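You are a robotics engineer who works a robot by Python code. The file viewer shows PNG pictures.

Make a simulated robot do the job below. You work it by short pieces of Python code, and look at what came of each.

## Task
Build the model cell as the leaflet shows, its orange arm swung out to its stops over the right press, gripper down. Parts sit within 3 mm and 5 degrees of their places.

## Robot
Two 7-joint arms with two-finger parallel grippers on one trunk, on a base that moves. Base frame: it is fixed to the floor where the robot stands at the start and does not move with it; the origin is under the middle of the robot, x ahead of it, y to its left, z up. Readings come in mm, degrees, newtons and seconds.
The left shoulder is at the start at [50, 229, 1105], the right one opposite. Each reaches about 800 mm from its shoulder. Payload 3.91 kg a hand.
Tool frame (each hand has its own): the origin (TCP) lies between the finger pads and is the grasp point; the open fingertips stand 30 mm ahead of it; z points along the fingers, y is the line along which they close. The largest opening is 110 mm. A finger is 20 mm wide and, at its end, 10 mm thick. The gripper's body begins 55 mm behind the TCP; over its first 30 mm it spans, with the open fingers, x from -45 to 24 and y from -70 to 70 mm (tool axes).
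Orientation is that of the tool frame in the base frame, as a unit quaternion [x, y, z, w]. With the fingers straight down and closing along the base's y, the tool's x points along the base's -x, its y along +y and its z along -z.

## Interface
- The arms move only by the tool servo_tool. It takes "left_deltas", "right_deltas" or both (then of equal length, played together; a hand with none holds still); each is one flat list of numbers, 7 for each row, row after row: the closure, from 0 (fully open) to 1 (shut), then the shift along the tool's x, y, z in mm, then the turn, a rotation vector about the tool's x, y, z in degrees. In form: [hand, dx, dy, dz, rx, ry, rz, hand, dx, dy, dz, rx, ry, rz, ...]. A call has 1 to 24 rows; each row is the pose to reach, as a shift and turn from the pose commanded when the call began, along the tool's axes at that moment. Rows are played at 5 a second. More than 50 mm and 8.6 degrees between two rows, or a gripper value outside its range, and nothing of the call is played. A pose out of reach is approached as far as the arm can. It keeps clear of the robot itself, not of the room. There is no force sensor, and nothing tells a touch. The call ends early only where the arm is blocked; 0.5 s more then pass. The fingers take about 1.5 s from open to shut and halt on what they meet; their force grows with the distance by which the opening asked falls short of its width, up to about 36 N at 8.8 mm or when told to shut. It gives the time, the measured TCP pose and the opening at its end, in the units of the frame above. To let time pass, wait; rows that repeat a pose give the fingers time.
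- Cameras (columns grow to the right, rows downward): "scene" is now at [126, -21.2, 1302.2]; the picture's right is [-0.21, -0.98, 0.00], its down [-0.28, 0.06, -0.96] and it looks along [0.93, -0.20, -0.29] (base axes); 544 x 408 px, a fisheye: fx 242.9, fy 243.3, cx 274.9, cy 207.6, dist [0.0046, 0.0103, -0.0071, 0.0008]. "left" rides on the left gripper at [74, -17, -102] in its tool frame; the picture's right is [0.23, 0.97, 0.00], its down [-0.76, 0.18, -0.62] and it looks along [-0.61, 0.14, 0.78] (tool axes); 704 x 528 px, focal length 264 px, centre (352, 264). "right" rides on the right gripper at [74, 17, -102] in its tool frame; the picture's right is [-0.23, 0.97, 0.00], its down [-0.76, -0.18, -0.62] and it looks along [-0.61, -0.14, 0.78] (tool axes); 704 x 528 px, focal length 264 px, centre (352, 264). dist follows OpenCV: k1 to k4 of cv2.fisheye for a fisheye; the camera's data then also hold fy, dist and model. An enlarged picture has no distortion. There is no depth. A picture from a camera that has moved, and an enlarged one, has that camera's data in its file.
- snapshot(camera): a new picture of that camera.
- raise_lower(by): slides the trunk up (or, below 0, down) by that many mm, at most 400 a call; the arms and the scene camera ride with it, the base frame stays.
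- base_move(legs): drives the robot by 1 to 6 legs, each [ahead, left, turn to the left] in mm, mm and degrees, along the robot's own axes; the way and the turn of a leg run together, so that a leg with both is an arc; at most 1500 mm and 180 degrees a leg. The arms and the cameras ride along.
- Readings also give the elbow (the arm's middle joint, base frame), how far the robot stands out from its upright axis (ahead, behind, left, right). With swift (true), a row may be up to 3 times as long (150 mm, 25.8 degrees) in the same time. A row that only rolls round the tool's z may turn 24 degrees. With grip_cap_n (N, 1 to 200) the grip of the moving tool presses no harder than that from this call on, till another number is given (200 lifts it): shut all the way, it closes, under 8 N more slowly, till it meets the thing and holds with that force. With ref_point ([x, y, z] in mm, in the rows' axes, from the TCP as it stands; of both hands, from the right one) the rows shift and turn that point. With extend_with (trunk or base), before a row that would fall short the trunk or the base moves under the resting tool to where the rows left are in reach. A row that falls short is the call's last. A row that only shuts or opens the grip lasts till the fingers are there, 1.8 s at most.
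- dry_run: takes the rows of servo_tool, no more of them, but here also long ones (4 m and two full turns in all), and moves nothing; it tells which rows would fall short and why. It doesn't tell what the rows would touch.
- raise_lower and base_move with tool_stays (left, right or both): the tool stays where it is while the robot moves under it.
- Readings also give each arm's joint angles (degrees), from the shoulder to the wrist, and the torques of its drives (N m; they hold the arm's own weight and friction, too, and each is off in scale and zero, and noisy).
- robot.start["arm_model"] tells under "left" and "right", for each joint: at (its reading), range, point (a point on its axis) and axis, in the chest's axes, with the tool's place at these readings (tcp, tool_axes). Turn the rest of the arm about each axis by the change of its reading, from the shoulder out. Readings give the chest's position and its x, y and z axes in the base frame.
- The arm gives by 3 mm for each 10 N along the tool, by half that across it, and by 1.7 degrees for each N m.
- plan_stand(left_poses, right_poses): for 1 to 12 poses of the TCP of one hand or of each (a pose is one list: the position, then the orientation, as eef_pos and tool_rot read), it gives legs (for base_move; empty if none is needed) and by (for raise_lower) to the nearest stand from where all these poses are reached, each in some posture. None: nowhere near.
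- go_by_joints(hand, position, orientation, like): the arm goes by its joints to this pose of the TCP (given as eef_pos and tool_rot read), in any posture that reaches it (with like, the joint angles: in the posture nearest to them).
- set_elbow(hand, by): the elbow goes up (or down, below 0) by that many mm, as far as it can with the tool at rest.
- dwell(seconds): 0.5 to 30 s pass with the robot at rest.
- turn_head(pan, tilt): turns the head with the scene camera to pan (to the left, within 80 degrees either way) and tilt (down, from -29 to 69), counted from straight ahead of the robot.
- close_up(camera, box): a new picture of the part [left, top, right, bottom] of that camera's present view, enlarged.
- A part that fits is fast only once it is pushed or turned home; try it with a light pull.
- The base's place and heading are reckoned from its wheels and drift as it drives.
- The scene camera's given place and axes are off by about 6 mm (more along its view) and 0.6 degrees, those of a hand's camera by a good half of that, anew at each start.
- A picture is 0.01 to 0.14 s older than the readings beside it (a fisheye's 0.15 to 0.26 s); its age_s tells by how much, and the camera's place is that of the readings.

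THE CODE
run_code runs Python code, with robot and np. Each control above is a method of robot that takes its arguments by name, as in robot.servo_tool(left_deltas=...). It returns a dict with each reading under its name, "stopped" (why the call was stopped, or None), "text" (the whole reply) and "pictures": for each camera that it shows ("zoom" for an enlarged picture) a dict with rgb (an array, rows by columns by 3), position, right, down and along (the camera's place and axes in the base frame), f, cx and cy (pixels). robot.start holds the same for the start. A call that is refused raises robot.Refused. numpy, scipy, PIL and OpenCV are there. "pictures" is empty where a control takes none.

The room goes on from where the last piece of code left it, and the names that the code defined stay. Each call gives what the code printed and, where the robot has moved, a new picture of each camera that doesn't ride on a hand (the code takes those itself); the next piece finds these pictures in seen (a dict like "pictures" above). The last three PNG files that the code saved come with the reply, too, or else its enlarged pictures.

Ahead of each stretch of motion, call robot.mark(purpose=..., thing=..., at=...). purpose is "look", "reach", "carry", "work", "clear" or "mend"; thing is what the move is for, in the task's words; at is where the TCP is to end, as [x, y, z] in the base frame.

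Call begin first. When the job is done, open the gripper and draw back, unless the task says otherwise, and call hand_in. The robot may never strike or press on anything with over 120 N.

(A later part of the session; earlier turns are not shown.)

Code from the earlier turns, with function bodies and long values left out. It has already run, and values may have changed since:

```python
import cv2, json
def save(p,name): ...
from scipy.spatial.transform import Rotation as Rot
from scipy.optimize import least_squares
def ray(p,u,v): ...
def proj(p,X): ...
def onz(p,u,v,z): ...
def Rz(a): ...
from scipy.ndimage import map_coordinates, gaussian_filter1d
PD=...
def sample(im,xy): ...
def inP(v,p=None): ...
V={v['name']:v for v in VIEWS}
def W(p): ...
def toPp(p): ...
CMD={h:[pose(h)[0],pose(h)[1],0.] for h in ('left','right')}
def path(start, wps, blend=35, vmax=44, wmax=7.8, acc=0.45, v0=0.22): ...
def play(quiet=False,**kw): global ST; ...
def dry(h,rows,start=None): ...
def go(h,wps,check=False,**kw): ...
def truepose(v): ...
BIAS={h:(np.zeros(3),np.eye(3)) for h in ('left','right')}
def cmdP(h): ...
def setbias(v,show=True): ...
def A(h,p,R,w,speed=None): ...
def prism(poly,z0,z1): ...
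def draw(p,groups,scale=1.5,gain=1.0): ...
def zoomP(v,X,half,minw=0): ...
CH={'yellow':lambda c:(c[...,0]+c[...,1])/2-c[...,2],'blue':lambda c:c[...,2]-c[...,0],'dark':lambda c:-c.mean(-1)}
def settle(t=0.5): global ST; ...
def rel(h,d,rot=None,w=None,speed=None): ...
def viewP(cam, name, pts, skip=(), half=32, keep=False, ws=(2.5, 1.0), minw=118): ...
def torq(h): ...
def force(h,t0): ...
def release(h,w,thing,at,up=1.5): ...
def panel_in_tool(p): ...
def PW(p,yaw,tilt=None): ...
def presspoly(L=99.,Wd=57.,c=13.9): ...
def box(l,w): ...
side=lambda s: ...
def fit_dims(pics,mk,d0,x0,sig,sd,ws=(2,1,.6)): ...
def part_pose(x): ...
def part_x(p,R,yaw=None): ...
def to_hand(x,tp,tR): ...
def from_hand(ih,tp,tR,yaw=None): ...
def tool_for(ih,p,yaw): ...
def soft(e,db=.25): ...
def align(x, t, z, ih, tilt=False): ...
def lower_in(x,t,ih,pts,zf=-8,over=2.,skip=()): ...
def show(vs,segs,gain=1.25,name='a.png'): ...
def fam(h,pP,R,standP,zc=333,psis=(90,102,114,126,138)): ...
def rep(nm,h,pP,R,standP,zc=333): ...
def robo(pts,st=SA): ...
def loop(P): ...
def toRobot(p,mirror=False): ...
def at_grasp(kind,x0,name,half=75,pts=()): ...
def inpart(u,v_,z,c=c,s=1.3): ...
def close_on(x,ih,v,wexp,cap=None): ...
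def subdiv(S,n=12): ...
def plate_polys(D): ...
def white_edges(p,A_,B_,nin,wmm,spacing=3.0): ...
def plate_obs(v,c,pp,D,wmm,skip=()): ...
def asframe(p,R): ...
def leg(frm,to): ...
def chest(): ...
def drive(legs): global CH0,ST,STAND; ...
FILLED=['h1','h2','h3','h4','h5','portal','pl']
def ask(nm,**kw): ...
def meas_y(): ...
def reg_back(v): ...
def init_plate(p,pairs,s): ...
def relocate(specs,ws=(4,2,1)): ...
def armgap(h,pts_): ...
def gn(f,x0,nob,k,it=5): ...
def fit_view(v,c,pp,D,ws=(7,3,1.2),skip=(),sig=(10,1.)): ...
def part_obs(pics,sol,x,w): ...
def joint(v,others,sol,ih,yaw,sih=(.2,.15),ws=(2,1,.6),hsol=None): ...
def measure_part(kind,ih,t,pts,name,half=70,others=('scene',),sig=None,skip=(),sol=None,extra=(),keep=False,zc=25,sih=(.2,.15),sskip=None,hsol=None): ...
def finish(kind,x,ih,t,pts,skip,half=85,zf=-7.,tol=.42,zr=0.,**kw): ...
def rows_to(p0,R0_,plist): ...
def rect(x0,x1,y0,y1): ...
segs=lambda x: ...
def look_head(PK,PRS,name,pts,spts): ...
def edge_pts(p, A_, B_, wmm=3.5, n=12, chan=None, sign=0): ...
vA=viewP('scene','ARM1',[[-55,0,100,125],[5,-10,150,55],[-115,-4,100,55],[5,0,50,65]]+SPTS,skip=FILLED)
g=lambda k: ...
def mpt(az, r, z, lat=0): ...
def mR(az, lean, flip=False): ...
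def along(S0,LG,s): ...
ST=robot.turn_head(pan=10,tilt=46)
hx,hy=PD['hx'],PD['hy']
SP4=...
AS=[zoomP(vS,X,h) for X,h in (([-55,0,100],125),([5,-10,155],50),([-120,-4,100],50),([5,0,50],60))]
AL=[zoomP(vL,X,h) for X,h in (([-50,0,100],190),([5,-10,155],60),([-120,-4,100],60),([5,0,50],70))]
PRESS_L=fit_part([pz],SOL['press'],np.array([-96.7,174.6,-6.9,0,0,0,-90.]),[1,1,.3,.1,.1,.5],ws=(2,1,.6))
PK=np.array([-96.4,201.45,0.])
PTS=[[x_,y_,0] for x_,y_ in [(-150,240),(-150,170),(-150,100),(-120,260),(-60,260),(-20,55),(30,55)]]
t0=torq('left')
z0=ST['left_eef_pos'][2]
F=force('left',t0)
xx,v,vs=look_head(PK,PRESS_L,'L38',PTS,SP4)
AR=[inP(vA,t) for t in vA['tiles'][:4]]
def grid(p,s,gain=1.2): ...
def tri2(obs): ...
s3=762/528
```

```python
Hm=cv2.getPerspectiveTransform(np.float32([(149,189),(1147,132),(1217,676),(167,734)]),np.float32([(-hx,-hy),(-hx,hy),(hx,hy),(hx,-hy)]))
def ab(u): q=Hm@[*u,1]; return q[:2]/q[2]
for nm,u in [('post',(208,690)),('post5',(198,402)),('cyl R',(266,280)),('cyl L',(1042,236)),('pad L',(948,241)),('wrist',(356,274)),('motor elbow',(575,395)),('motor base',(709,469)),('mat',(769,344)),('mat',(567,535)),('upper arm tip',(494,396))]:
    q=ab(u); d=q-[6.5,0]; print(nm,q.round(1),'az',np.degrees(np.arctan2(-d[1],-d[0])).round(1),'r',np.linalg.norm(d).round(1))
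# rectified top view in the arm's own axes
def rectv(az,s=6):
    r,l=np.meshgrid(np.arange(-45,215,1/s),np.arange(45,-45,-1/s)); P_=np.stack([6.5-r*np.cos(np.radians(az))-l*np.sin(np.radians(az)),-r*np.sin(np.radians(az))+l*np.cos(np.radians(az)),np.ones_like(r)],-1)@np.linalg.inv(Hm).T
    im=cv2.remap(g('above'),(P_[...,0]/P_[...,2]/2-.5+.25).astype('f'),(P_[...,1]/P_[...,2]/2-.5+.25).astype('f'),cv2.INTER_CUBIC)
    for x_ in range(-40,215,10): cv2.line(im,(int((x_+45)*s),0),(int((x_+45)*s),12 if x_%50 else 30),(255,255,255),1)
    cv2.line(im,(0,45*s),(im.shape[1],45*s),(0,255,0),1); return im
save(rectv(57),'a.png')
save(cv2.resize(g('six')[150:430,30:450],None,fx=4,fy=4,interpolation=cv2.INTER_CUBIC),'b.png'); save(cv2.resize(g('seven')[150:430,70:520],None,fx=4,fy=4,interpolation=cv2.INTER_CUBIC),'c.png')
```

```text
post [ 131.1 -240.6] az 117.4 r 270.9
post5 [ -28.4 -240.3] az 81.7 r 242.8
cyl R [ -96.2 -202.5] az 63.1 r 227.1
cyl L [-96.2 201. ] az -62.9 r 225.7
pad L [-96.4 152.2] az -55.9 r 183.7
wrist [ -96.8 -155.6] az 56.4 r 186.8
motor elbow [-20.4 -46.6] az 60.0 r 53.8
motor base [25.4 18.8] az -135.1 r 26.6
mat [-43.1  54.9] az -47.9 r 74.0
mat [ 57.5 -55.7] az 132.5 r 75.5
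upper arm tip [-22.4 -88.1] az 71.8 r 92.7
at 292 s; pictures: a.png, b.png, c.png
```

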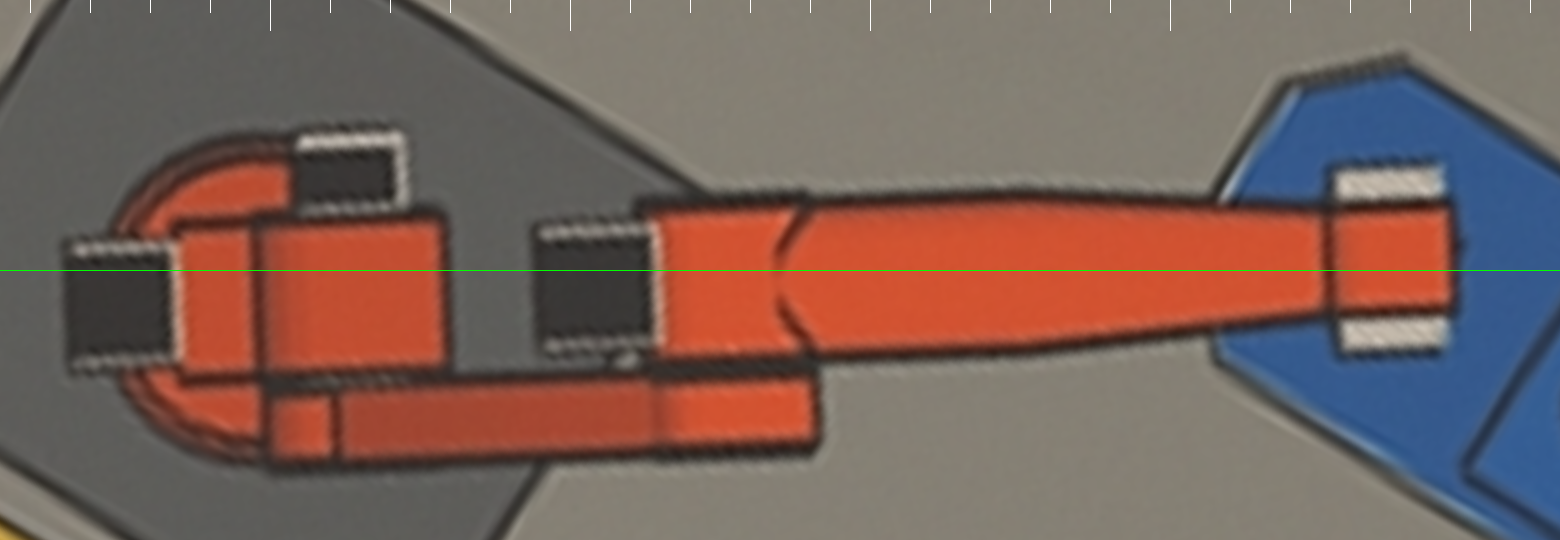

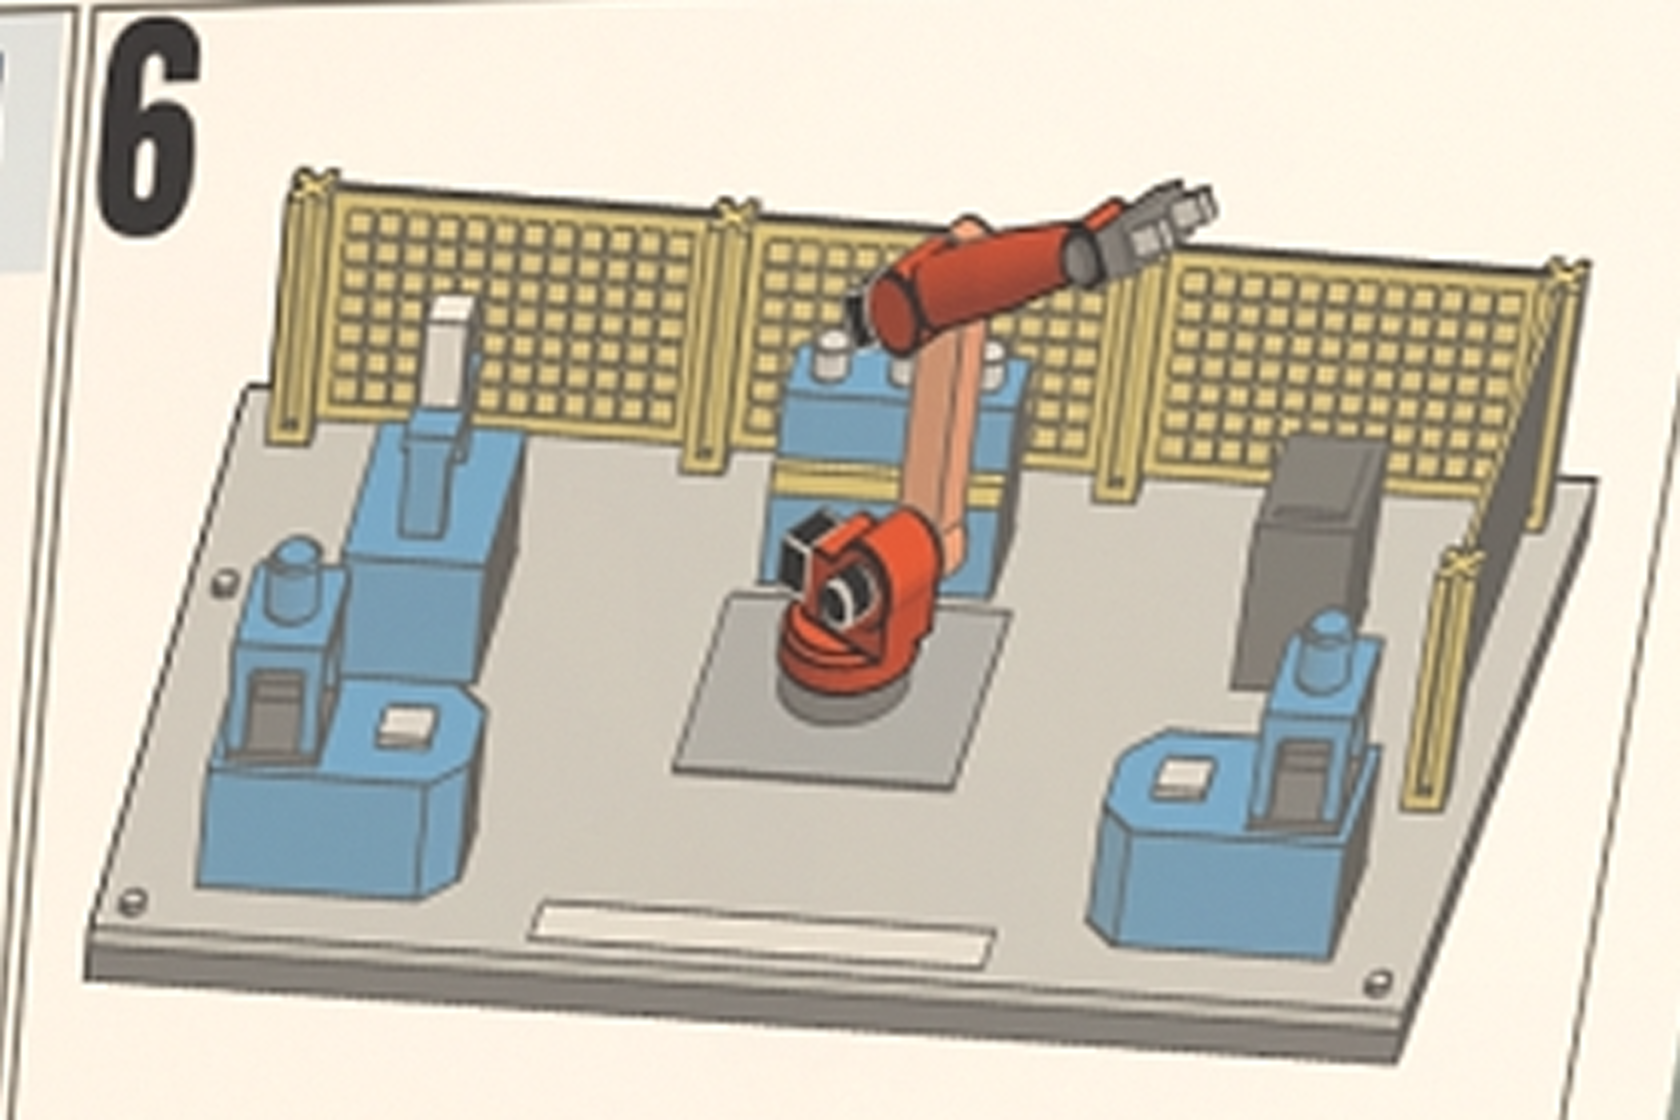

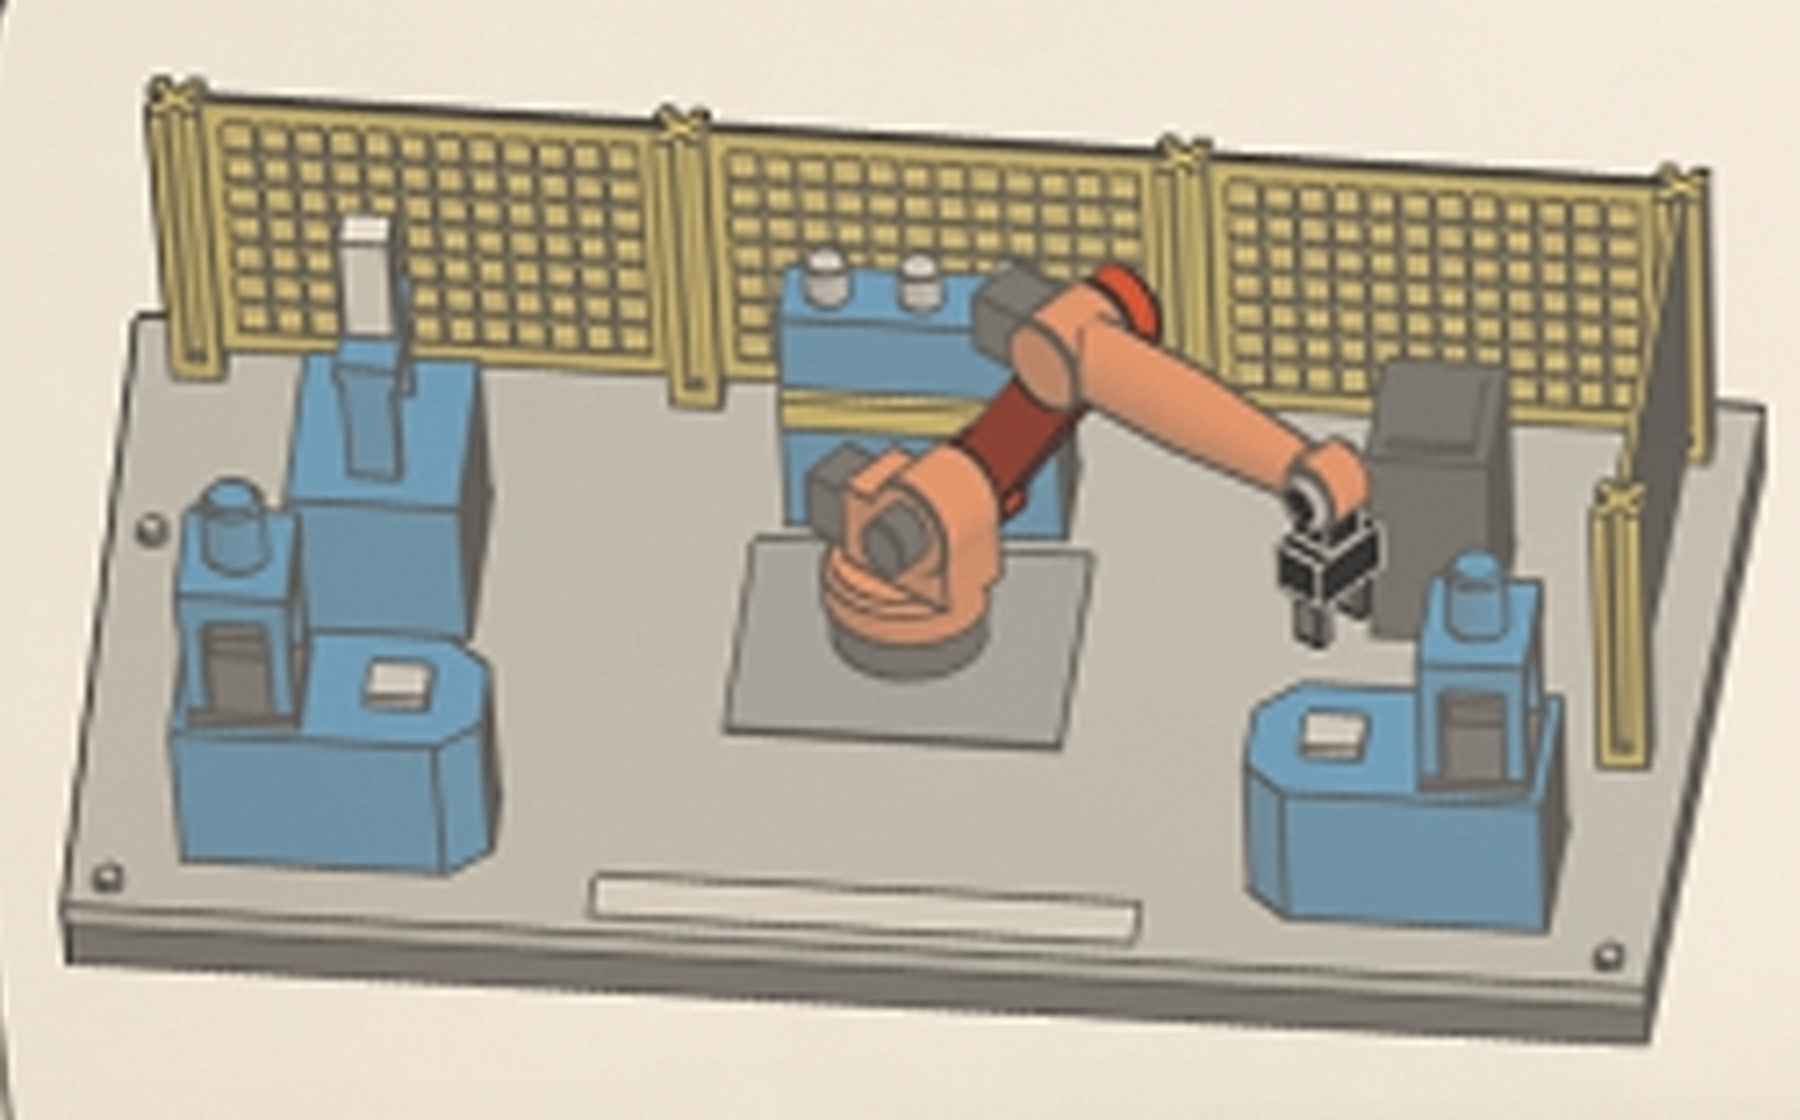

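```python
pts=[onz(AS[3],u[0]/1.6,u[1]/1.6,.6)[:2] for u in [(470,679),(520,659),(548,625)]]+[onz(AR[3],u[0]/1.4,u[1]/1.4,.6)[:2] for u in [(320,592),(360,613),(400,617),(450,610),(500,580),(527,535)]]+[onz(AL[3],(u[0]-762)/s3,u[1]/s3,.6)[:2] for u in [(1410,127),(1500,146),(1600,215),(1655,285),(1668,345)]]
pts=np.array(pts); so=least_squares(lambda y:np.linalg.norm(pts-y[:2],axis=1)-y[2],[10,0,25]); print('base circle',so.x,so.fun.round(1))
def dlt(P3,U):
    P3=np.array(P3,float); U=np.array(U,float); A_=[]
    for X,u in zip(P3/100,U/1000): X=np.r_[X,1]; A_+=[np.r_[X,0,0,0,0,-u[0]*X],np.r_[0,0,0,0,X,-u[1]*X]]
    M=np.linalg.svd(np.array(A_))[2][-1].reshape(3,4)
    f=lambda X:(lambda q:q[:2]/q[2]*1000)(M@np.r_[np.array(X)/100,1]); print('dlt res',np.array([f(X)-u for X,u in zip(P3,U)]).round(0).ravel()); return f
m0,m1,m2=PD['m0'],PD['m1'],PD['m2']
K=[(-hx,hy,0),(-hx,-hy,0),(hx,-hy,0),(hx,hy,0),(131.5,240,95),(131.5,80,95),(131.5,-80,95),(131.5,-240,95),(-28.4,-240,95),(m0,m2,0),(m0,-m2,0),(m1,-m2,0),(m1,m2,0),(-96.4,152.5,52),(-96.4,-152.5,52),(-96.4,201.4,117),(-96.4,-201.4,117)]
f6=dlt(K,[(90,925),(1402,1012),(1597,480),(247,386),(314,183),(734,212),(1150,241),(1565,270),(1459,564),(673,770),(952,789),(1012,611),(728,595),(408,722),(1184,776),(297,551),(1331,626)])
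f7=dlt(K,[(61,905),(1644,988),(1764,406),(133,316),(175,97),(681,126),(1184,154),(1683,184),(1618,497),(725,731),(1060,747),(1092,552),(753,537),(398,680),(1334,731),(231,496),(1476,567)])
MA=dict(ax=np.array([12.,0,0]),r0=15.6,z0=55.5,L1=110.,L2=110.)
def mframes(q,MA=MA):
    # q: azimuth, shoulder lean, forearm pitch over the upper arm's normal, wrist bend down -> frames (origin, axes: along, left, up)
    az,a,e,w=q; B=Rz(az)@np.diag([-1.,1,1]); 
    def fr(o,pitch):
        c,s=np.cos(np.radians(pitch)),np.sin(np.radians(pitch)); return o,B@np.array([[c,0,-s],[0,1,0],[s,0,c]])
    F0=fr(MA['ax'],0); F1=fr(MA['ax']+B@[MA['r0'],0,MA['z0']],90-a); F2=fr(F1[0]+F1[1][:,0]*MA['L1'],e-a); F3=fr(F2[0]+F2[1][:,0]*MA['L2'],e-a-w); return F0,F1,F2,F3
def mp(q,k,x): F=mframes(q)[k]; return F[0]+F[1]@np.array(x,float)
for nm,f,O_,q0 in [('six',f6,[(1,(0,26.6,0),(832,606)),(2,(0,14,0),(891,314)),(3,(0,13,0),(1076,258))],[55,0,30,0]),('seven',f7,[(1,(0,26.6,0),(883,549)),(2,(0,14,0),(1041,366)),(3,(0,13,0),(1298,503)),(3,(52,12.3,4.5),(1319,646)),(3,(34,15,8.5),(1317,601)),(3,(19,15,8.5),(1316,565))],[55,35,30,85])]:
    so=least_squares(lambda q:np.r_[np.concatenate([f(mp(q,k,x))-u for k,x,u in O_]),(q[3]-q0[3])*.01],q0); print(nm,so.x,so.fun.round(1), 'wrist',mp(so.x,3,(0,0,0)),'elbow',mp(so.x,2,(0,0,0)))
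d=ab((356,274))-[12,0]; print('above az',np.degrees(np.arctan2(-d[1],-d[0])),np.linalg.norm(d))
```

```text
base circle [12.71 -0.79 24.87] [ 0.2  0.3 -0.4  0.5 -0.1 -0.7 -0.2 -0.4 -0.3  0.6  0.5 -0.   0.4 -0.3]
dlt res [ 1.  2.  0.  1. -0. -3.  1. -4. -1. -0. -1.  1.  1.  2.  1.  3.  3. -1.  0.  1. -1.  1. -3.  3.  1. -0.  1. -1. -1. -3. -0.  1. -2. -3.]
dlt res [-0.  1.  1. -1. -1. -2.  2. -4. -1. -0. -0.  0. -0.  1. -0.  0.  3.  2. -1. -1. -1.  1.  0.  5.  1.  2.  1. -1. -2. -2.  1.  1. -1. -2.]
six [53.49  1.16 36.13  0.  ] [ 1.9 -5.5  4.7 -4.7 -1.5  0.4  0. ] wrist [-52.24 -86.79 228.51] elbow [  1.39 -14.33 165.48]
seven [54.18 35.29 36.22 89.2 ] [-1.2 -4.4  1.1 -0.6 -0.6 -2.7 -1.  -1.2  1.4  4.2 -0.1 -0.2  0. ] wrist [ -98.69 -153.36  147.08] elbow [-34.32 -64.18 145.29]
above az 55.04810214852936 189.85293365323324
at 292 s; pictures: none, as the robot has not moved
```

```python
MD=dict(ax=12.5,ay=-0.3,r0=16.,z0=55.5,L1=110.,L2=110.,he=16.,hl=14.,hr=-15.,ur=14.,u0=-16.3,u1=-29.5,ut=11.,f0=14.,f1=13.5,f2=9.5,fm=55.,wr=11.,wl=9.5,b0=19.,b1=34.,bw=15.,bt=8.5)
def mk(D): return dict(ax=np.array([D['ax'],D['ay'],0]),r0=D['r0'],z0=D['z0'],L1=D['L1'],L2=D['L2'])
def prims(D):
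    # cones: (frame, a, b, ra, rb, chan); boxes: (frame, lo, hi, chan)
    C=[(2,(0,D['hl'],0),(0,D['hr'],0),D['he'],D['he'],'orange'),(1,(D['L1'],D['u0'],0),(D['L1'],D['u1'],0),D['ur'],D['ur'],'orange'),
       (2,(18,0,0),(D['fm'],0,0),D['f0'],D['f1'],'orange'),(2,(D['fm'],0,0),(D['L2']-13,0,0),D['f1'],D['f2'],'orange'),(2,(D['L2'],D['wl'],0),(D['L2'],-D['wl'],0),D['wr'],D['wr'],'orange')]
    B=[(1,(16,D['u1']+.7,-D['ut']),(94,D['u0']-.7,D['ut']),'orange'),(3,(D['b0'],-D['bw'],-D['bt']),(D['b1'],D['bw'],D['bt']),'dark'),(2,(-35,-10,-10),(-17,10,10),'dark')]
    return C,B
CH['orange']=lambda c: c[...,0]-c[...,1]
def msil(q,D,cam):
    # silhouette samples: point, tangent, inner point, channel
    F=mframes(q,mk(D)); out=[]; C,B=prims(D)
    for k,a,b,ra,rb,ch in C:
        a=F[k][0]+F[k][1]@a; b=F[k][0]+F[k][1]@b; n=(b-a)/np.linalg.norm(b-a); w=cam-(a+b)/2; wp=w-n*(w@n); d=np.linalg.norm(wp); e1=wp/d; e2=np.cross(n,e1)
        sl=(ra-rb)/np.linalg.norm(b-a); th=np.arccos(np.clip(((ra+rb)/2-sl*(w@n))/d,-1,1))
        for s in (1,-1):
            u=e1*np.cos(th)+s*e2*np.sin(th)
            for t in np.linspace(.15,.85,7): c=a+t*(b-a); out.append((c+u*(ra+t*(rb-ra)),n,c,ch))
        if ra==rb:
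            for c,sg in ((a,-1),(b,1)):
                front=((cam-c)@n)*sg>0
                for t in np.radians(np.linspace(-65,65,7)+(180 if front else 0)): out.append((c-sg*n*.3+(ra-.3)*(e1*np.cos(t)+e2*np.sin(t)),-e1*np.sin(t)+e2*np.cos(t),(a+b)/2,ch))
    for k,lo,hi,ch in B:
        o,R=F[k]; cl=R.T@(cam-o); ctr=o+R@((np.array(lo)+hi)/2)
        for i in range(3):
            j,l=(i+1)%3,(i+2)%3
            for sj in (0,1):
                for s_ in (0,1):
                    x=np.zeros(3); x[j]=(lo,hi)[sj][j]; x[l]=(lo,hi)[s_][l]; fj=(cl[j]-x[j])*(2*sj-1)>0; fl=(cl[l]-x[l])*(2*s_-1)>0
                    if fj!=fl:
                        for t in np.linspace(.2,.8,5): x[i]=lo[i]+t*(hi[i]-lo[i]); out.append((o+R@x,R[:,i],ctr,ch))
    return out
def find_edge(p,X,T_,I,ch,wmm,thr=25):
    z=(X-p['position'])@p['along']
    if z<20: return None
    H,Wd=p['rgb'].shape[:2]; uv=proj(p,X)[0]; t=proj(p,X+T_)[0]-uv; t/=np.linalg.norm(t); nv=np.array([-t[1],t[0]])
    if nv@(proj(p,I)[0]-uv)>0: nv=-nv
    w=wmm*p['f']/z+4; e=np.array([uv+nv*w,uv-nv*w])
    if e.min()<2 or e[:,0].max()>Wd-2 or e[:,1].max()>H-2: return None
    s=np.arange(-w,w,.25); c=sample(p['rgb'],uv+s[:,None,None]*nv+np.arange(-1,2)[None,:,None]*t).mean(1); g_=CH[ch](c); d=-gaussian_filter1d(g_,3,order=1); d[:12]=0; d[-12:]=0; i=int(np.argmax(d))
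    if i<14 or i>len(s)-15: return None
    gi=g_[i-14:i-8].mean(); go_=g_[i+8:i+14].mean(); ci=c[i-14:i-8].mean(0)
    if gi-go_<thr or (ch=='orange' and (go_>.5*gi or gi<45)) or (ch=='dark' and (ci.max()>110 or np.ptp(ci)>18)): return None
    ww=np.clip(d[i-7:i+8]-.3*d[i],0,None); return uv+nv*(ww*s[i-7:i+8]).sum()/ww.sum(),nv,z/p['f']
def fit_arm(pics,q0,D,free=(),ws=(3,1.5,.8),sq=(5,5,5,8),show=True):
    D=dict(D); y=np.r_[q0,[D[k] for k in free]].astype(float); y0=y.copy()
    def un(y): return y[:4],{**D,**dict(zip(free,y[4:]))}
    for w in ws:
        q,Dd=un(y); obs=[]
        for p in pics:
            S=msil(q,Dd,p['position']); o=[(i,find_edge(p,*s,w)) for i,s in enumerate(S)]; o=[(i,e) for i,e in o if e is not None]
            if o: obs.append((p,len(S),[i for i,_ in o],np.array([e[0] for _,e in o]),np.array([e[1] for _,e in o]),np.array([e[2] for _,e in o])))
        def rs(y):
            q,Dd=un(y); r=[]
            for p,n,ii,uv,nv,sc in obs:
                S=msil(q,Dd,p['position']); r.append(((proj(p,np.array([S[min(i,len(S)-1)][0] for i in ii]))-uv)*nv).sum(1)*sc)
            return np.concatenate(r)
        for it in range(3):
            r=rs(y); J=np.array([(rs(y+1e-3*e)-r)/1e-3 for e in np.eye(len(y))]).T; J[np.abs(J)>50]=0; wt=1/(1+(r/(.45*w))**2)/.4**2
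            Pr=np.diag(1/np.r_[sq,np.full(len(free),1.5)]**2); Hh=J.T@(J*wt[:,None])+Pr; y=y-np.linalg.solve(Hh,J.T@(wt*r)+Pr@(y-y0))
    r=rs(y); q,Dd=un(y)
    if show: print('arm',q,'sd',np.sqrt(np.diag(np.linalg.inv(Hh)))[:4],'n',[len(o[2]) for o in obs],'med',np.median(np.abs(r)).round(2),{k:round(Dd[k],1) for k in free})
    return q,Dd
def arm_segs(q,D,cam):
    S=[[X-T_*1.2,X+T_*1.2] for X,T_,_,_ in msil(q,D,cam)]; F=mframes(q,mk(D))[3]
    for s in (1,-1): S+=list(F[0]+prism(rect(34,52,*sorted((7.6*s,12.3*s))),-4.5,4.5)@F[1].T)
    return S
ALLP=AR[1:]+AS[1:]+AL[1:]
qa,MD=fit_arm(ALLP,[0,0,-30,0],MD,free=[k for k in MD if k not in ('ax',)],ws=(2.5,1.5,.8))
save(np.hstack([draw(p,[(arm_segs(qa,MD,p['position']),(0,255,0))],1.7,1.1) for p in (AR[0],AS[0])]),'a.png')
```

```text
arm [ -0.22  -0.39 -30.67  -1.62] sd [0.06 0.3  0.29 0.53] n [49, 52, 33, 66, 49, 65, 20, 26, 3] med 0.13 {'ay': np.float64(-0.3), 'r0': np.float64(16.8), 'z0': np.float64(55.6), 'L1': np.float64(109.8), 'L2': np.float64(110.3), 'he': np.float64(14.4), 'hl': np.float64(14.4), 'hr': np.float64(-14.9), 'ur': np.float64(13.8), 'u0': np.float64(-13.9), 'u1': np.float64(-28.4), 'ut': np.float64(9.4), 'f0': np.float64(13.0), 'f1': np.float64(12.7), 'f2': np.float64(9.1), 'fm': np.float64(55.0), 'wr': np.float64(9.9), 'wl': np.float64(10.1), 'b0': np.float64(18.0), 'b1': np.float64(33.5), 'bw': np.float64(14.4), 'bt': np.float64(8.7)}
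at 292 s; pictures: a.png
```

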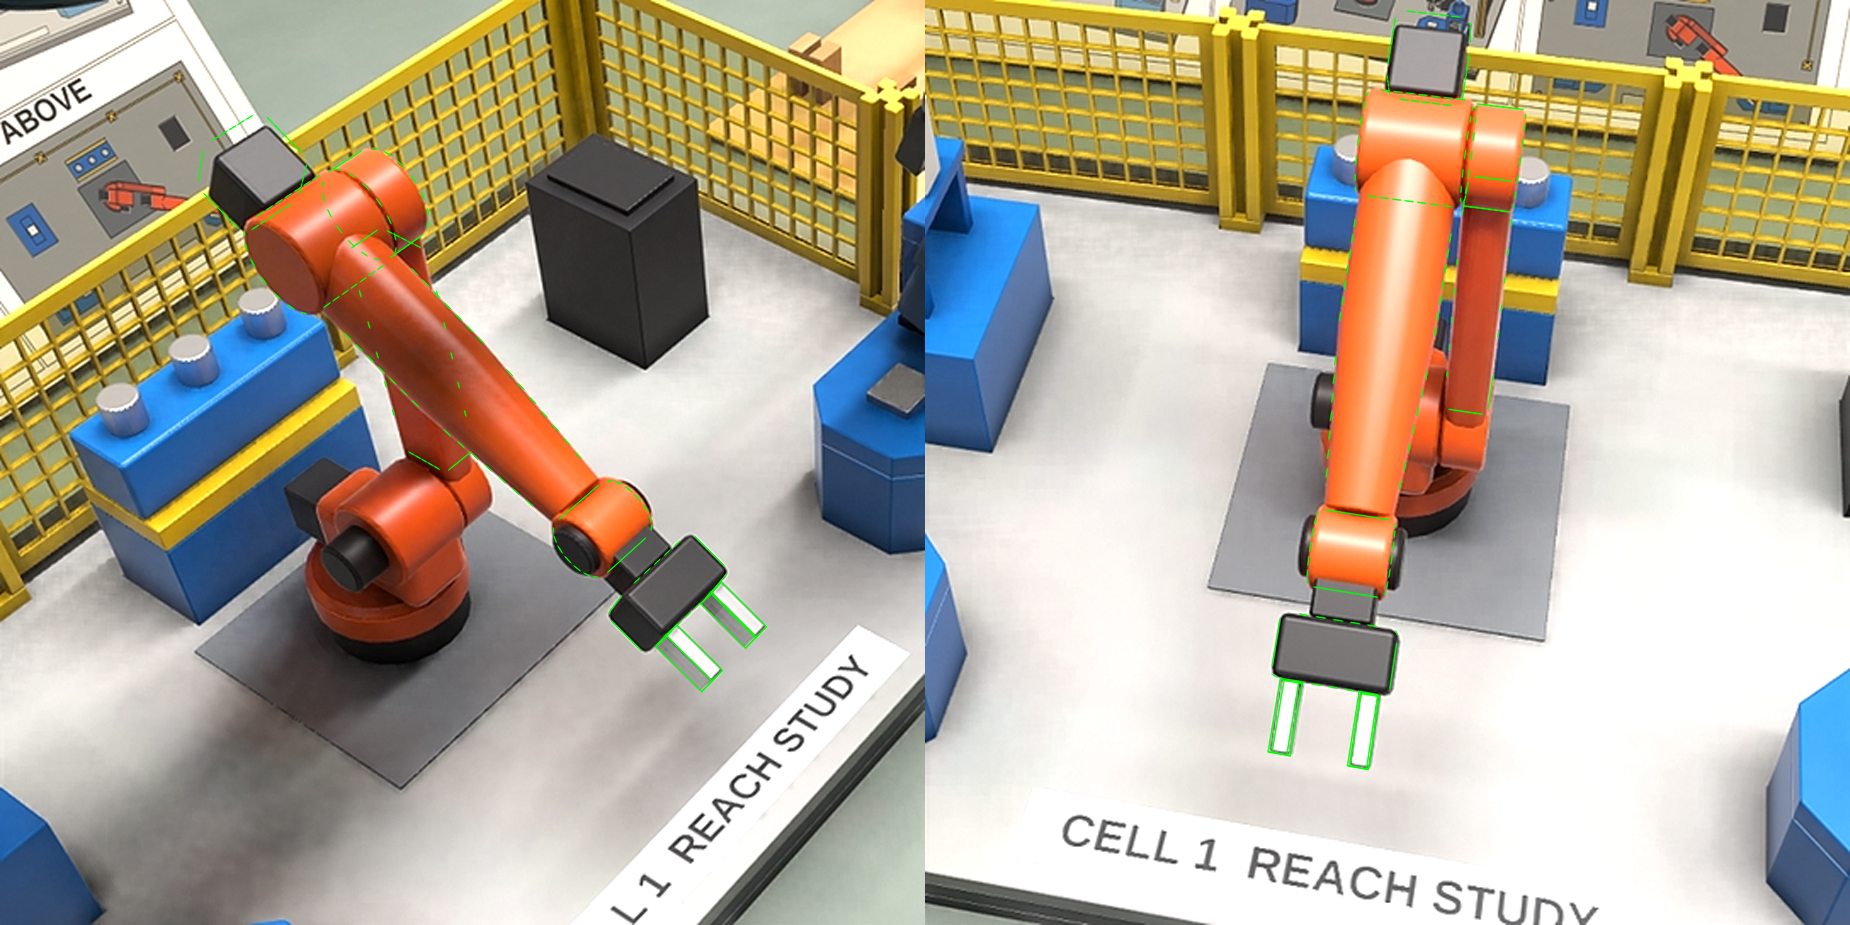

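```python
_pr=prims
def prims(D):
    C,B=_pr(D); B[2]=(2,(-30.5,-9.5,-9.5),(-15,9.5,9.5),'dark'); return C,B
MD['u0']=-15.8
qa,MD=fit_arm(ALLP,[0,0,-30,0],MD,free=[k for k in MD if k not in ('u0','fm')],ws=(1.5,.8),sq=(.05,.05,.05,.2))
def gpose(q,dl=20,back=5,D=None):
    o,R=mframes(q,mk(D or MD))[3]; a,l,u=R.T; z=-u*np.cos(np.radians(dl))+a*np.sin(np.radians(dl)); return o+26*a-back*z,np.c_[np.cross(l,z),l,z]
def hpose(q,l0=17,back=8):
    F=mframes(q,mk(MD)); R=mR(q[0],l0-q[1]); return F[2][0]+F[2][1][:,1]*(MD['hl']+MD['u1'])/2-back*R[:,2],R
STC=np.array([-477.2,-55,0.96])
for dl in (20,28):
    for nm,q in [('g0',[0,0,-30,0]),('mid',[28,0,2,0]),('g6',[55,0,35,0]),('g7',[55,0,35,90])]:
        pp_,R=gpose(q,dl); d,s=fam('left',pp_,R,STC,335); print(dl,nm,pp_.round(0),round(d),' | '.join(f'psi{x[1]} m{x[0]:.0f} '+str(x[2].round(0).astype(int)) for x in s[::2]))
for q in ([55,0,35,90],[55,35,35,90]):
    pp_,R=hpose(q,22); d,s=fam('left',pp_,R,STC,335); print('hub',pp_.round(0),round(d),' | '.join(f'psi{x[1]} m{x[0]:.0f} '+str(x[2].round(0).astype(int)) for x in s[::2]))
for dl in (20,28):
    seq=[rel('left',[0,0,80])]+[A('left',*gpose(q,dl),55) for q in [[0,0,-30,0]]+[[55*t,0,-30+65*t,0] for t in np.linspace(0,1,7)[1:]]+[[55,0,35,w] for w in (20,40,60,75,90)]]+[A('left',*hpose([55,a,35,90],22),55) for a in (0,12,24,35)]
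    d=dry('left',seq)
```

```text
arm [ -0.04   0.01 -30.01  -0.04] sd [0.04 0.04 0.04 0.18] n [63, 48, 34, 63, 47, 55, 28, 26, 3] med 0.14 {'ax': np.float64(13.1), 'ay': np.float64(-0.1), 'r0': np.float64(16.2), 'z0': np.float64(54.9), 'L1': np.float64(110.4), 'L2': np.float64(110.8), 'he': np.float64(14.1), 'hl': np.float64(14.3), 'hr': np.float64(-15.0), 'ur': np.float64(13.6), 'u1': np.float64(-28.7), 'ut': np.float64(10.0), 'f0': np.float64(13.0), 'f1': np.float64(12.7), 'f2': np.float64(9.0), 'wr': np.float64(9.9), 'wl': np.float64(10.1), 'b0': np.float64(18.0), 'b1': np.float64(33.4), 'bw': np.float64(14.6), 'bt': np.float64(8.3)}
20 g0 [-122.   -0.  102.] 330 psi90 m22 [  85   26  -95  122 -107   87  -84] | psi114 m22 [ 107   21 -116  122  -97   66  -80] | psi138 m14 [ 125    9 -133  122  -86   45  -79]
20 mid [-120.  -71.  175.] 430 psi90 m30 [ 91  17 -89  98 -67  85 -73] | psi114 m37 [ 110   15 -110   98  -50   69  -83] | psi138 m18 [ 125    6 -129   98  -27   58  -99]
20 g6 [ -58. -102.  247.] 486 psi90 m44 [ 92  21 -89  82 -37  71 -74] | psi114 m34 [ 108   18 -113   82  -13   64  -89] | psi138 m12 [ 121   10 -135   82   13   64 -107]
20 g7 [ -58. -102.  212.] 481 psi102 m1 [101 -10 -95  84 -99 114 -37] | psi126 m10 [ 117  -13 -110   84  -81   97  -37]
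28 g0 [-122.   -0.  102.] 352 psi90 m27 [ 86  26 -94 117 -98  86 -90] | psi114 m27 [ 107   21 -116  117  -86   66  -89] | psi138 m13 [ 124   10 -134  117  -71   45  -94]
28 mid [-120.  -71.  174.] 443 psi90 m31 [ 90  18 -90  95 -60  84 -78] | psi114 m35 [ 108   15 -112   95  -42   70  -90] | psi138 m16 [ 123    6 -131   95  -18   61 -107]
28 g6 [ -58. -101.  246.] 490 psi90 m45 [ 90  22 -90  81 -29  70 -80] | psi114 m33 [ 106   19 -114   81   -5   65  -96] | psi138 m11 [ 119   10 -136   81   20   67 -113]
28 g7 [ -58. -102.  212.] 477 psi102 m7 [102  -6 -94  85 -94 108 -38] | psi126 m14 [ 118   -9 -110   85  -76   91  -39]
hub [ 11. -15. 173.] 501 psi90 m31 [ 91  22 -90  77 -68  84 -71] | psi114 m33 [ 107   19 -114   77  -48   71  -79] | psi138 m11 [ 119   10 -136   77  -24   62  -93]
hub [-28. -71. 153.] 471 psi90 m15 [ 90   5 -90  87 -99 100 -45] | psi114 m25 [ 106    2 -109   87  -82   83  -45] | psi138 m18 [ 121   -5 -126   87  -63   67  -50]
dry left 17 every row is in reach
dry left 17 every row is in reach
at 292 s; pictures: scene
```

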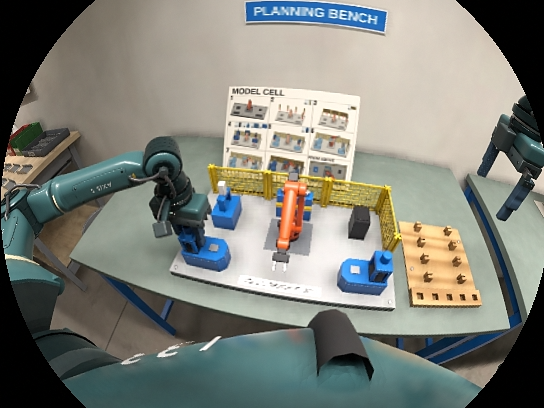

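```python
vs=viewP('scene','S47',SP4,skip=FILLED)
p1=zoomP(vs,toPp(CMD['left'][0])+[0,0,90],130); p2=zoomP(vs,toPp(CMD['right'][0])+[0,0,80],130)
def hand_segs(tp,tR):
    S=list(prism(rect(-45,24,-70,70),-85,-55))+list(prism(rect(-10,10,-30,30),-55,30))+[[[0,0,0],[0,0,-190]],[[0,0,-102],[74,0,-102]]]
    return [tp+np.array(s,float)@tR.T for s in S]
tp,tR=cmdP('left'); tp=tp+[0,0,5]
pr,Rr=cmdP('right')
save(np.hstack([draw(p1,[(hand_segs(tp,tR),(255,0,0))],1.6,1.4),draw(p2,[(hand_segs(pr,Rr),(255,0,0))],1.6,1.4)]),'a.png')
w=V['S43'] ; p3=inP(w,w['tiles'][0]); tp3,tR3=truepose(V['L32'])
save(draw(p3,[(hand_segs(tp3,tR3),(255,0,0))],1.6,1.8),'b.png')
o,d=ray(p3,790/1.8,322/1.8); 
for t in np.arange(560,700,15): print(t,(tR3.T@(o+d/np.linalg.norm(d)*t-tp3)).round(0))
```

```text
S47 dn [ 0.14  0.04  0.09 -0.02  0.03  0.05] 109 0.08 ['mat', 'out']
560 [-47. -31. -75.]
575 [-45. -20. -65.]
590 [-43.  -9. -55.]
605 [-41.   2. -45.]
620 [-40.  13. -35.]
635 [-38.  24. -25.]
650 [-36.  35. -15.]
665 [-34.  46.  -5.]
680 [-32.  57.   5.]
695 [-30.  68.  15.]
at 292 s; pictures: a.png, b.png
```

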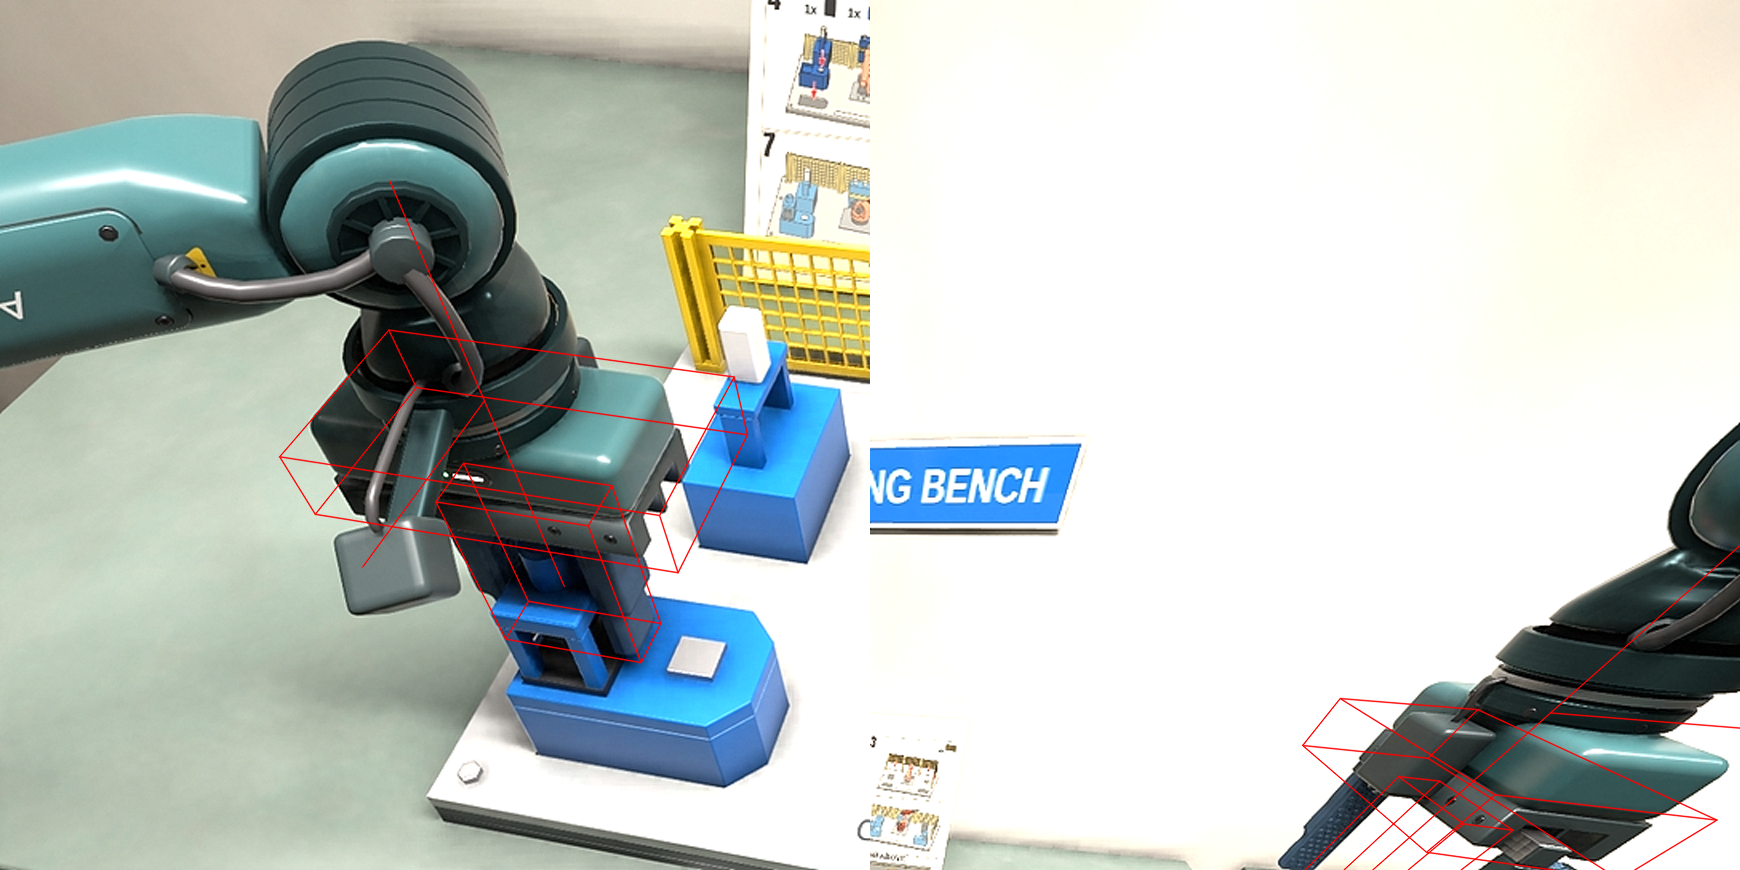

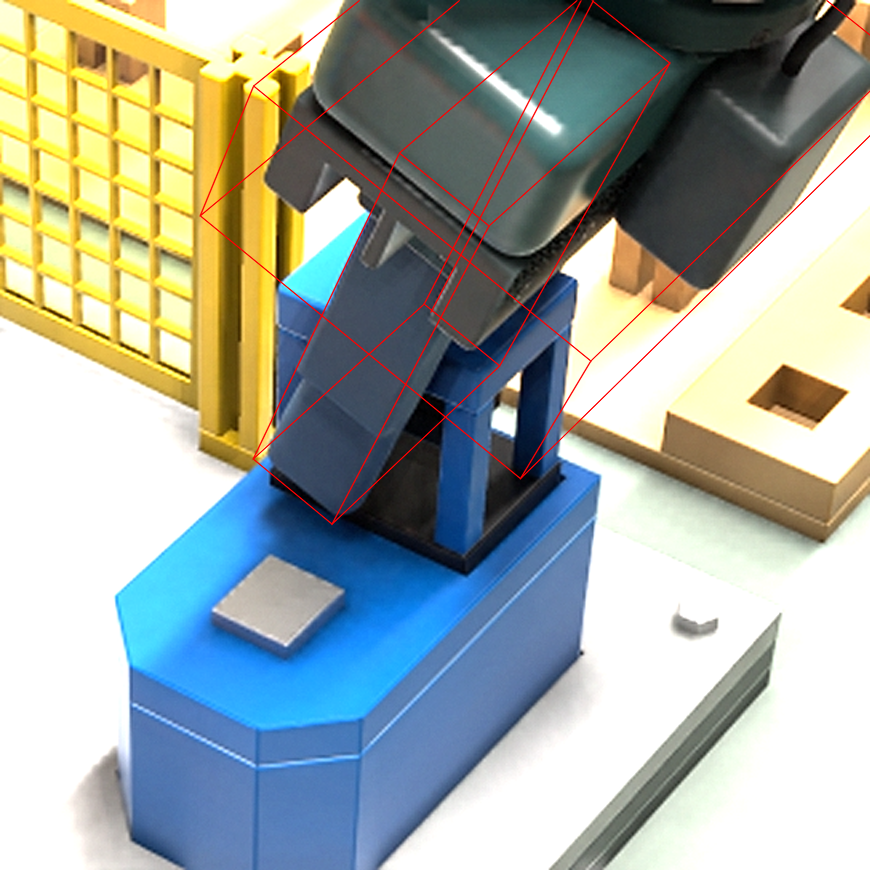

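```python
DL=27
release('left',56,'press head on the left press',[-96,201,165],up=2.0)
BIAS['left']=(np.array([0.2,0.2,4.]),Rot.from_rotvec([.15,-.1,.3],degrees=True).as_matrix())
gp,gR=gpose([0,0,-30,0],DL)
wps=[rel('left',[0,0,25],speed=18),rel('left',[0,0,88]),A('left',gp-gR[:,2]*70,gR,52),A('left',gp,gR,52,14)]
rows=path(CMD['left'],wps,blend=[10,18,25]); dry('left',rows)
for r in rows: print(toPp(r[0]).round(0),end=' ')
robot.mark(purpose='reach',thing="the orange arm's gripper",at=W(gp).tolist())
play(left=rows); settle()
LPM=[[x_,y_,0] for x_,y_ in [(-150,0),(-150,80),(-150,-80),(-150,160),(-150,-160),(-40,45),(-40,-45),(0,55)]]
v=viewP('left','L39',[[-120,0,97,50]]+LPM,skip=FILLED); tp,tR=truepose(v); print('tcp',tp,'want',gp,Rot.from_matrix(tR@gR.T).as_rotvec(degrees=True))
p=inP(v,v['tiles'][0]); save(draw(p,[(arm_segs([0,0,-30,0],MD,p['position']),(0,255,0))],1.6,1.3),'a.png'); save(v['full']['rgb'],'b.png')
```

```text
dry left 13 every row is in reach
[-96. 201. 100.] [-96. 201. 120.] [-96. 201. 158.] [-102.  166.  171.] [-108.  123.  170.] [-114.   80.  170.] [-120.   37.  169.] [-124.    9.  164.] [-125.    1.  153.] [-124.   -0.  139.] [-123.   -0.  125.] [-123.   -0.  111.] [-122.   -0.   98.] left P [-118.5    1.9  100.7] err [3.3 2.5 2.7] [ 0.09 -0.07  0.56] w 52.3 q [  76.   27.  -84.  118. -104.   95.  -91.] chest z 1204.8 t 295.5
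L39 dn [ 0.04 -0.51  0.33  0.02 -0.08  0.11] 46 0.05 ['mat', 'out']
tcp [-119.92    0.72  100.53] want [-121.84   -0.05  101.97] [0.03 0.07 0.13]
at 296 s; pictures: scene, a.png, b.png
```

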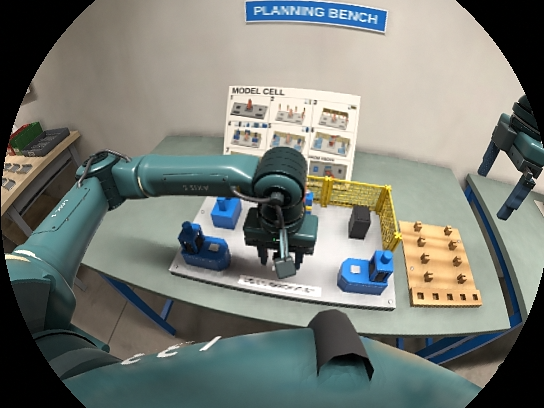

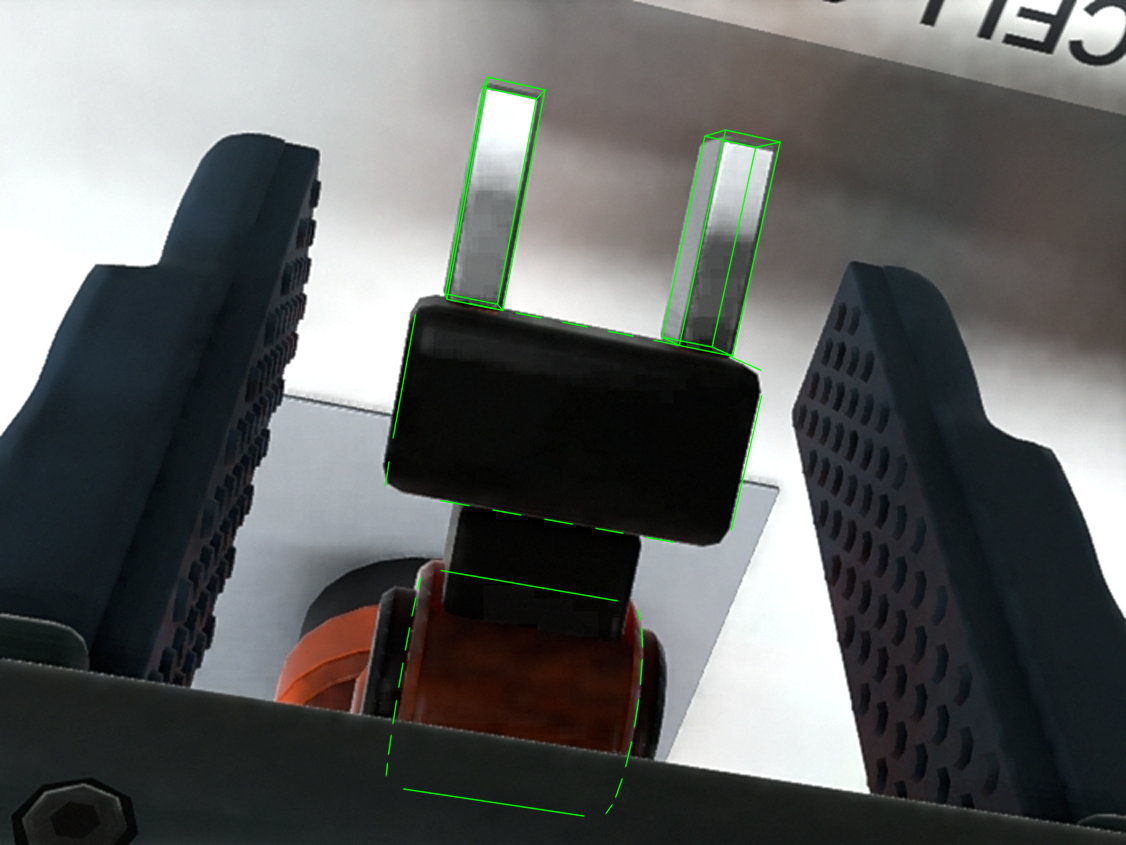

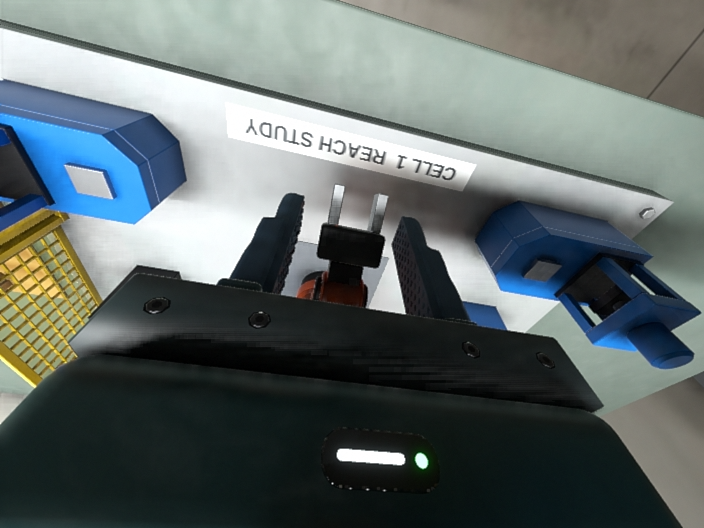

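```python
tfree=torq('left')
play(left=[rel('left',[-1.0,-0.6,0]),rel('left',[-1.0,-0.6,0],w=0)],grip_cap_n=28); settle()
v=viewP('left','L40',[[-120,0,97,50]]+LPM,skip=FILLED); tp,tR=truepose(v); setbias(v)
p=inP(v,v['tiles'][0]); save(draw(p,[(arm_segs([0,0,-30,0],MD,p['position']),(0,255,0))],1.6,1.3),'a.png')
o,R=mframes([0,0,-30,0],mk(MD))[3]; GH=(R.T@(tp-o),R.T@tR); print(GH[0], ST['left_width'],force('left',tfree))
def gp2(q):
    o,R=mframes(q,mk(MD))[3]; return o+R@GH[0],R@GH[1]
def q_from_hand(tp,tR,q0):
    f=lambda q:np.r_[gp2(q)[0]-tp,Rot.from_matrix(gp2(q)[1]@tR.T).as_rotvec(degrees=True)*[1,1,1]*.5]
    s=least_squares(f,q0); return s.x,s.fun
print(q_from_hand(tp,tR,[0,0,-30,0]))
```

```text
left P [-119.3    1.   100. ] err [3.5 2.2 2. ] [ 0.09 -0.07  0.45] w 29.4 q [  76.   26.  -84.  118. -104.   95.  -91.] chest z 1204.8 t 297.4
L40 dn [-0.13  0.49  0.27 -0.02 -0.01  0.  ] 37 0.05 ['out']
true [-120.86   -0.69  101.52] bias [2.18 0.17 3.55] [ 0.2  -0.09  0.41]
[23.11 -0.63  3.58] 29.4 [-0.12  1.2  -0.5 ]
(array([  0.,   0., -30.,   0.]), array([0., 0., 0., 0., 0., 0.]))
at 298 s; pictures: scene, a.png
```

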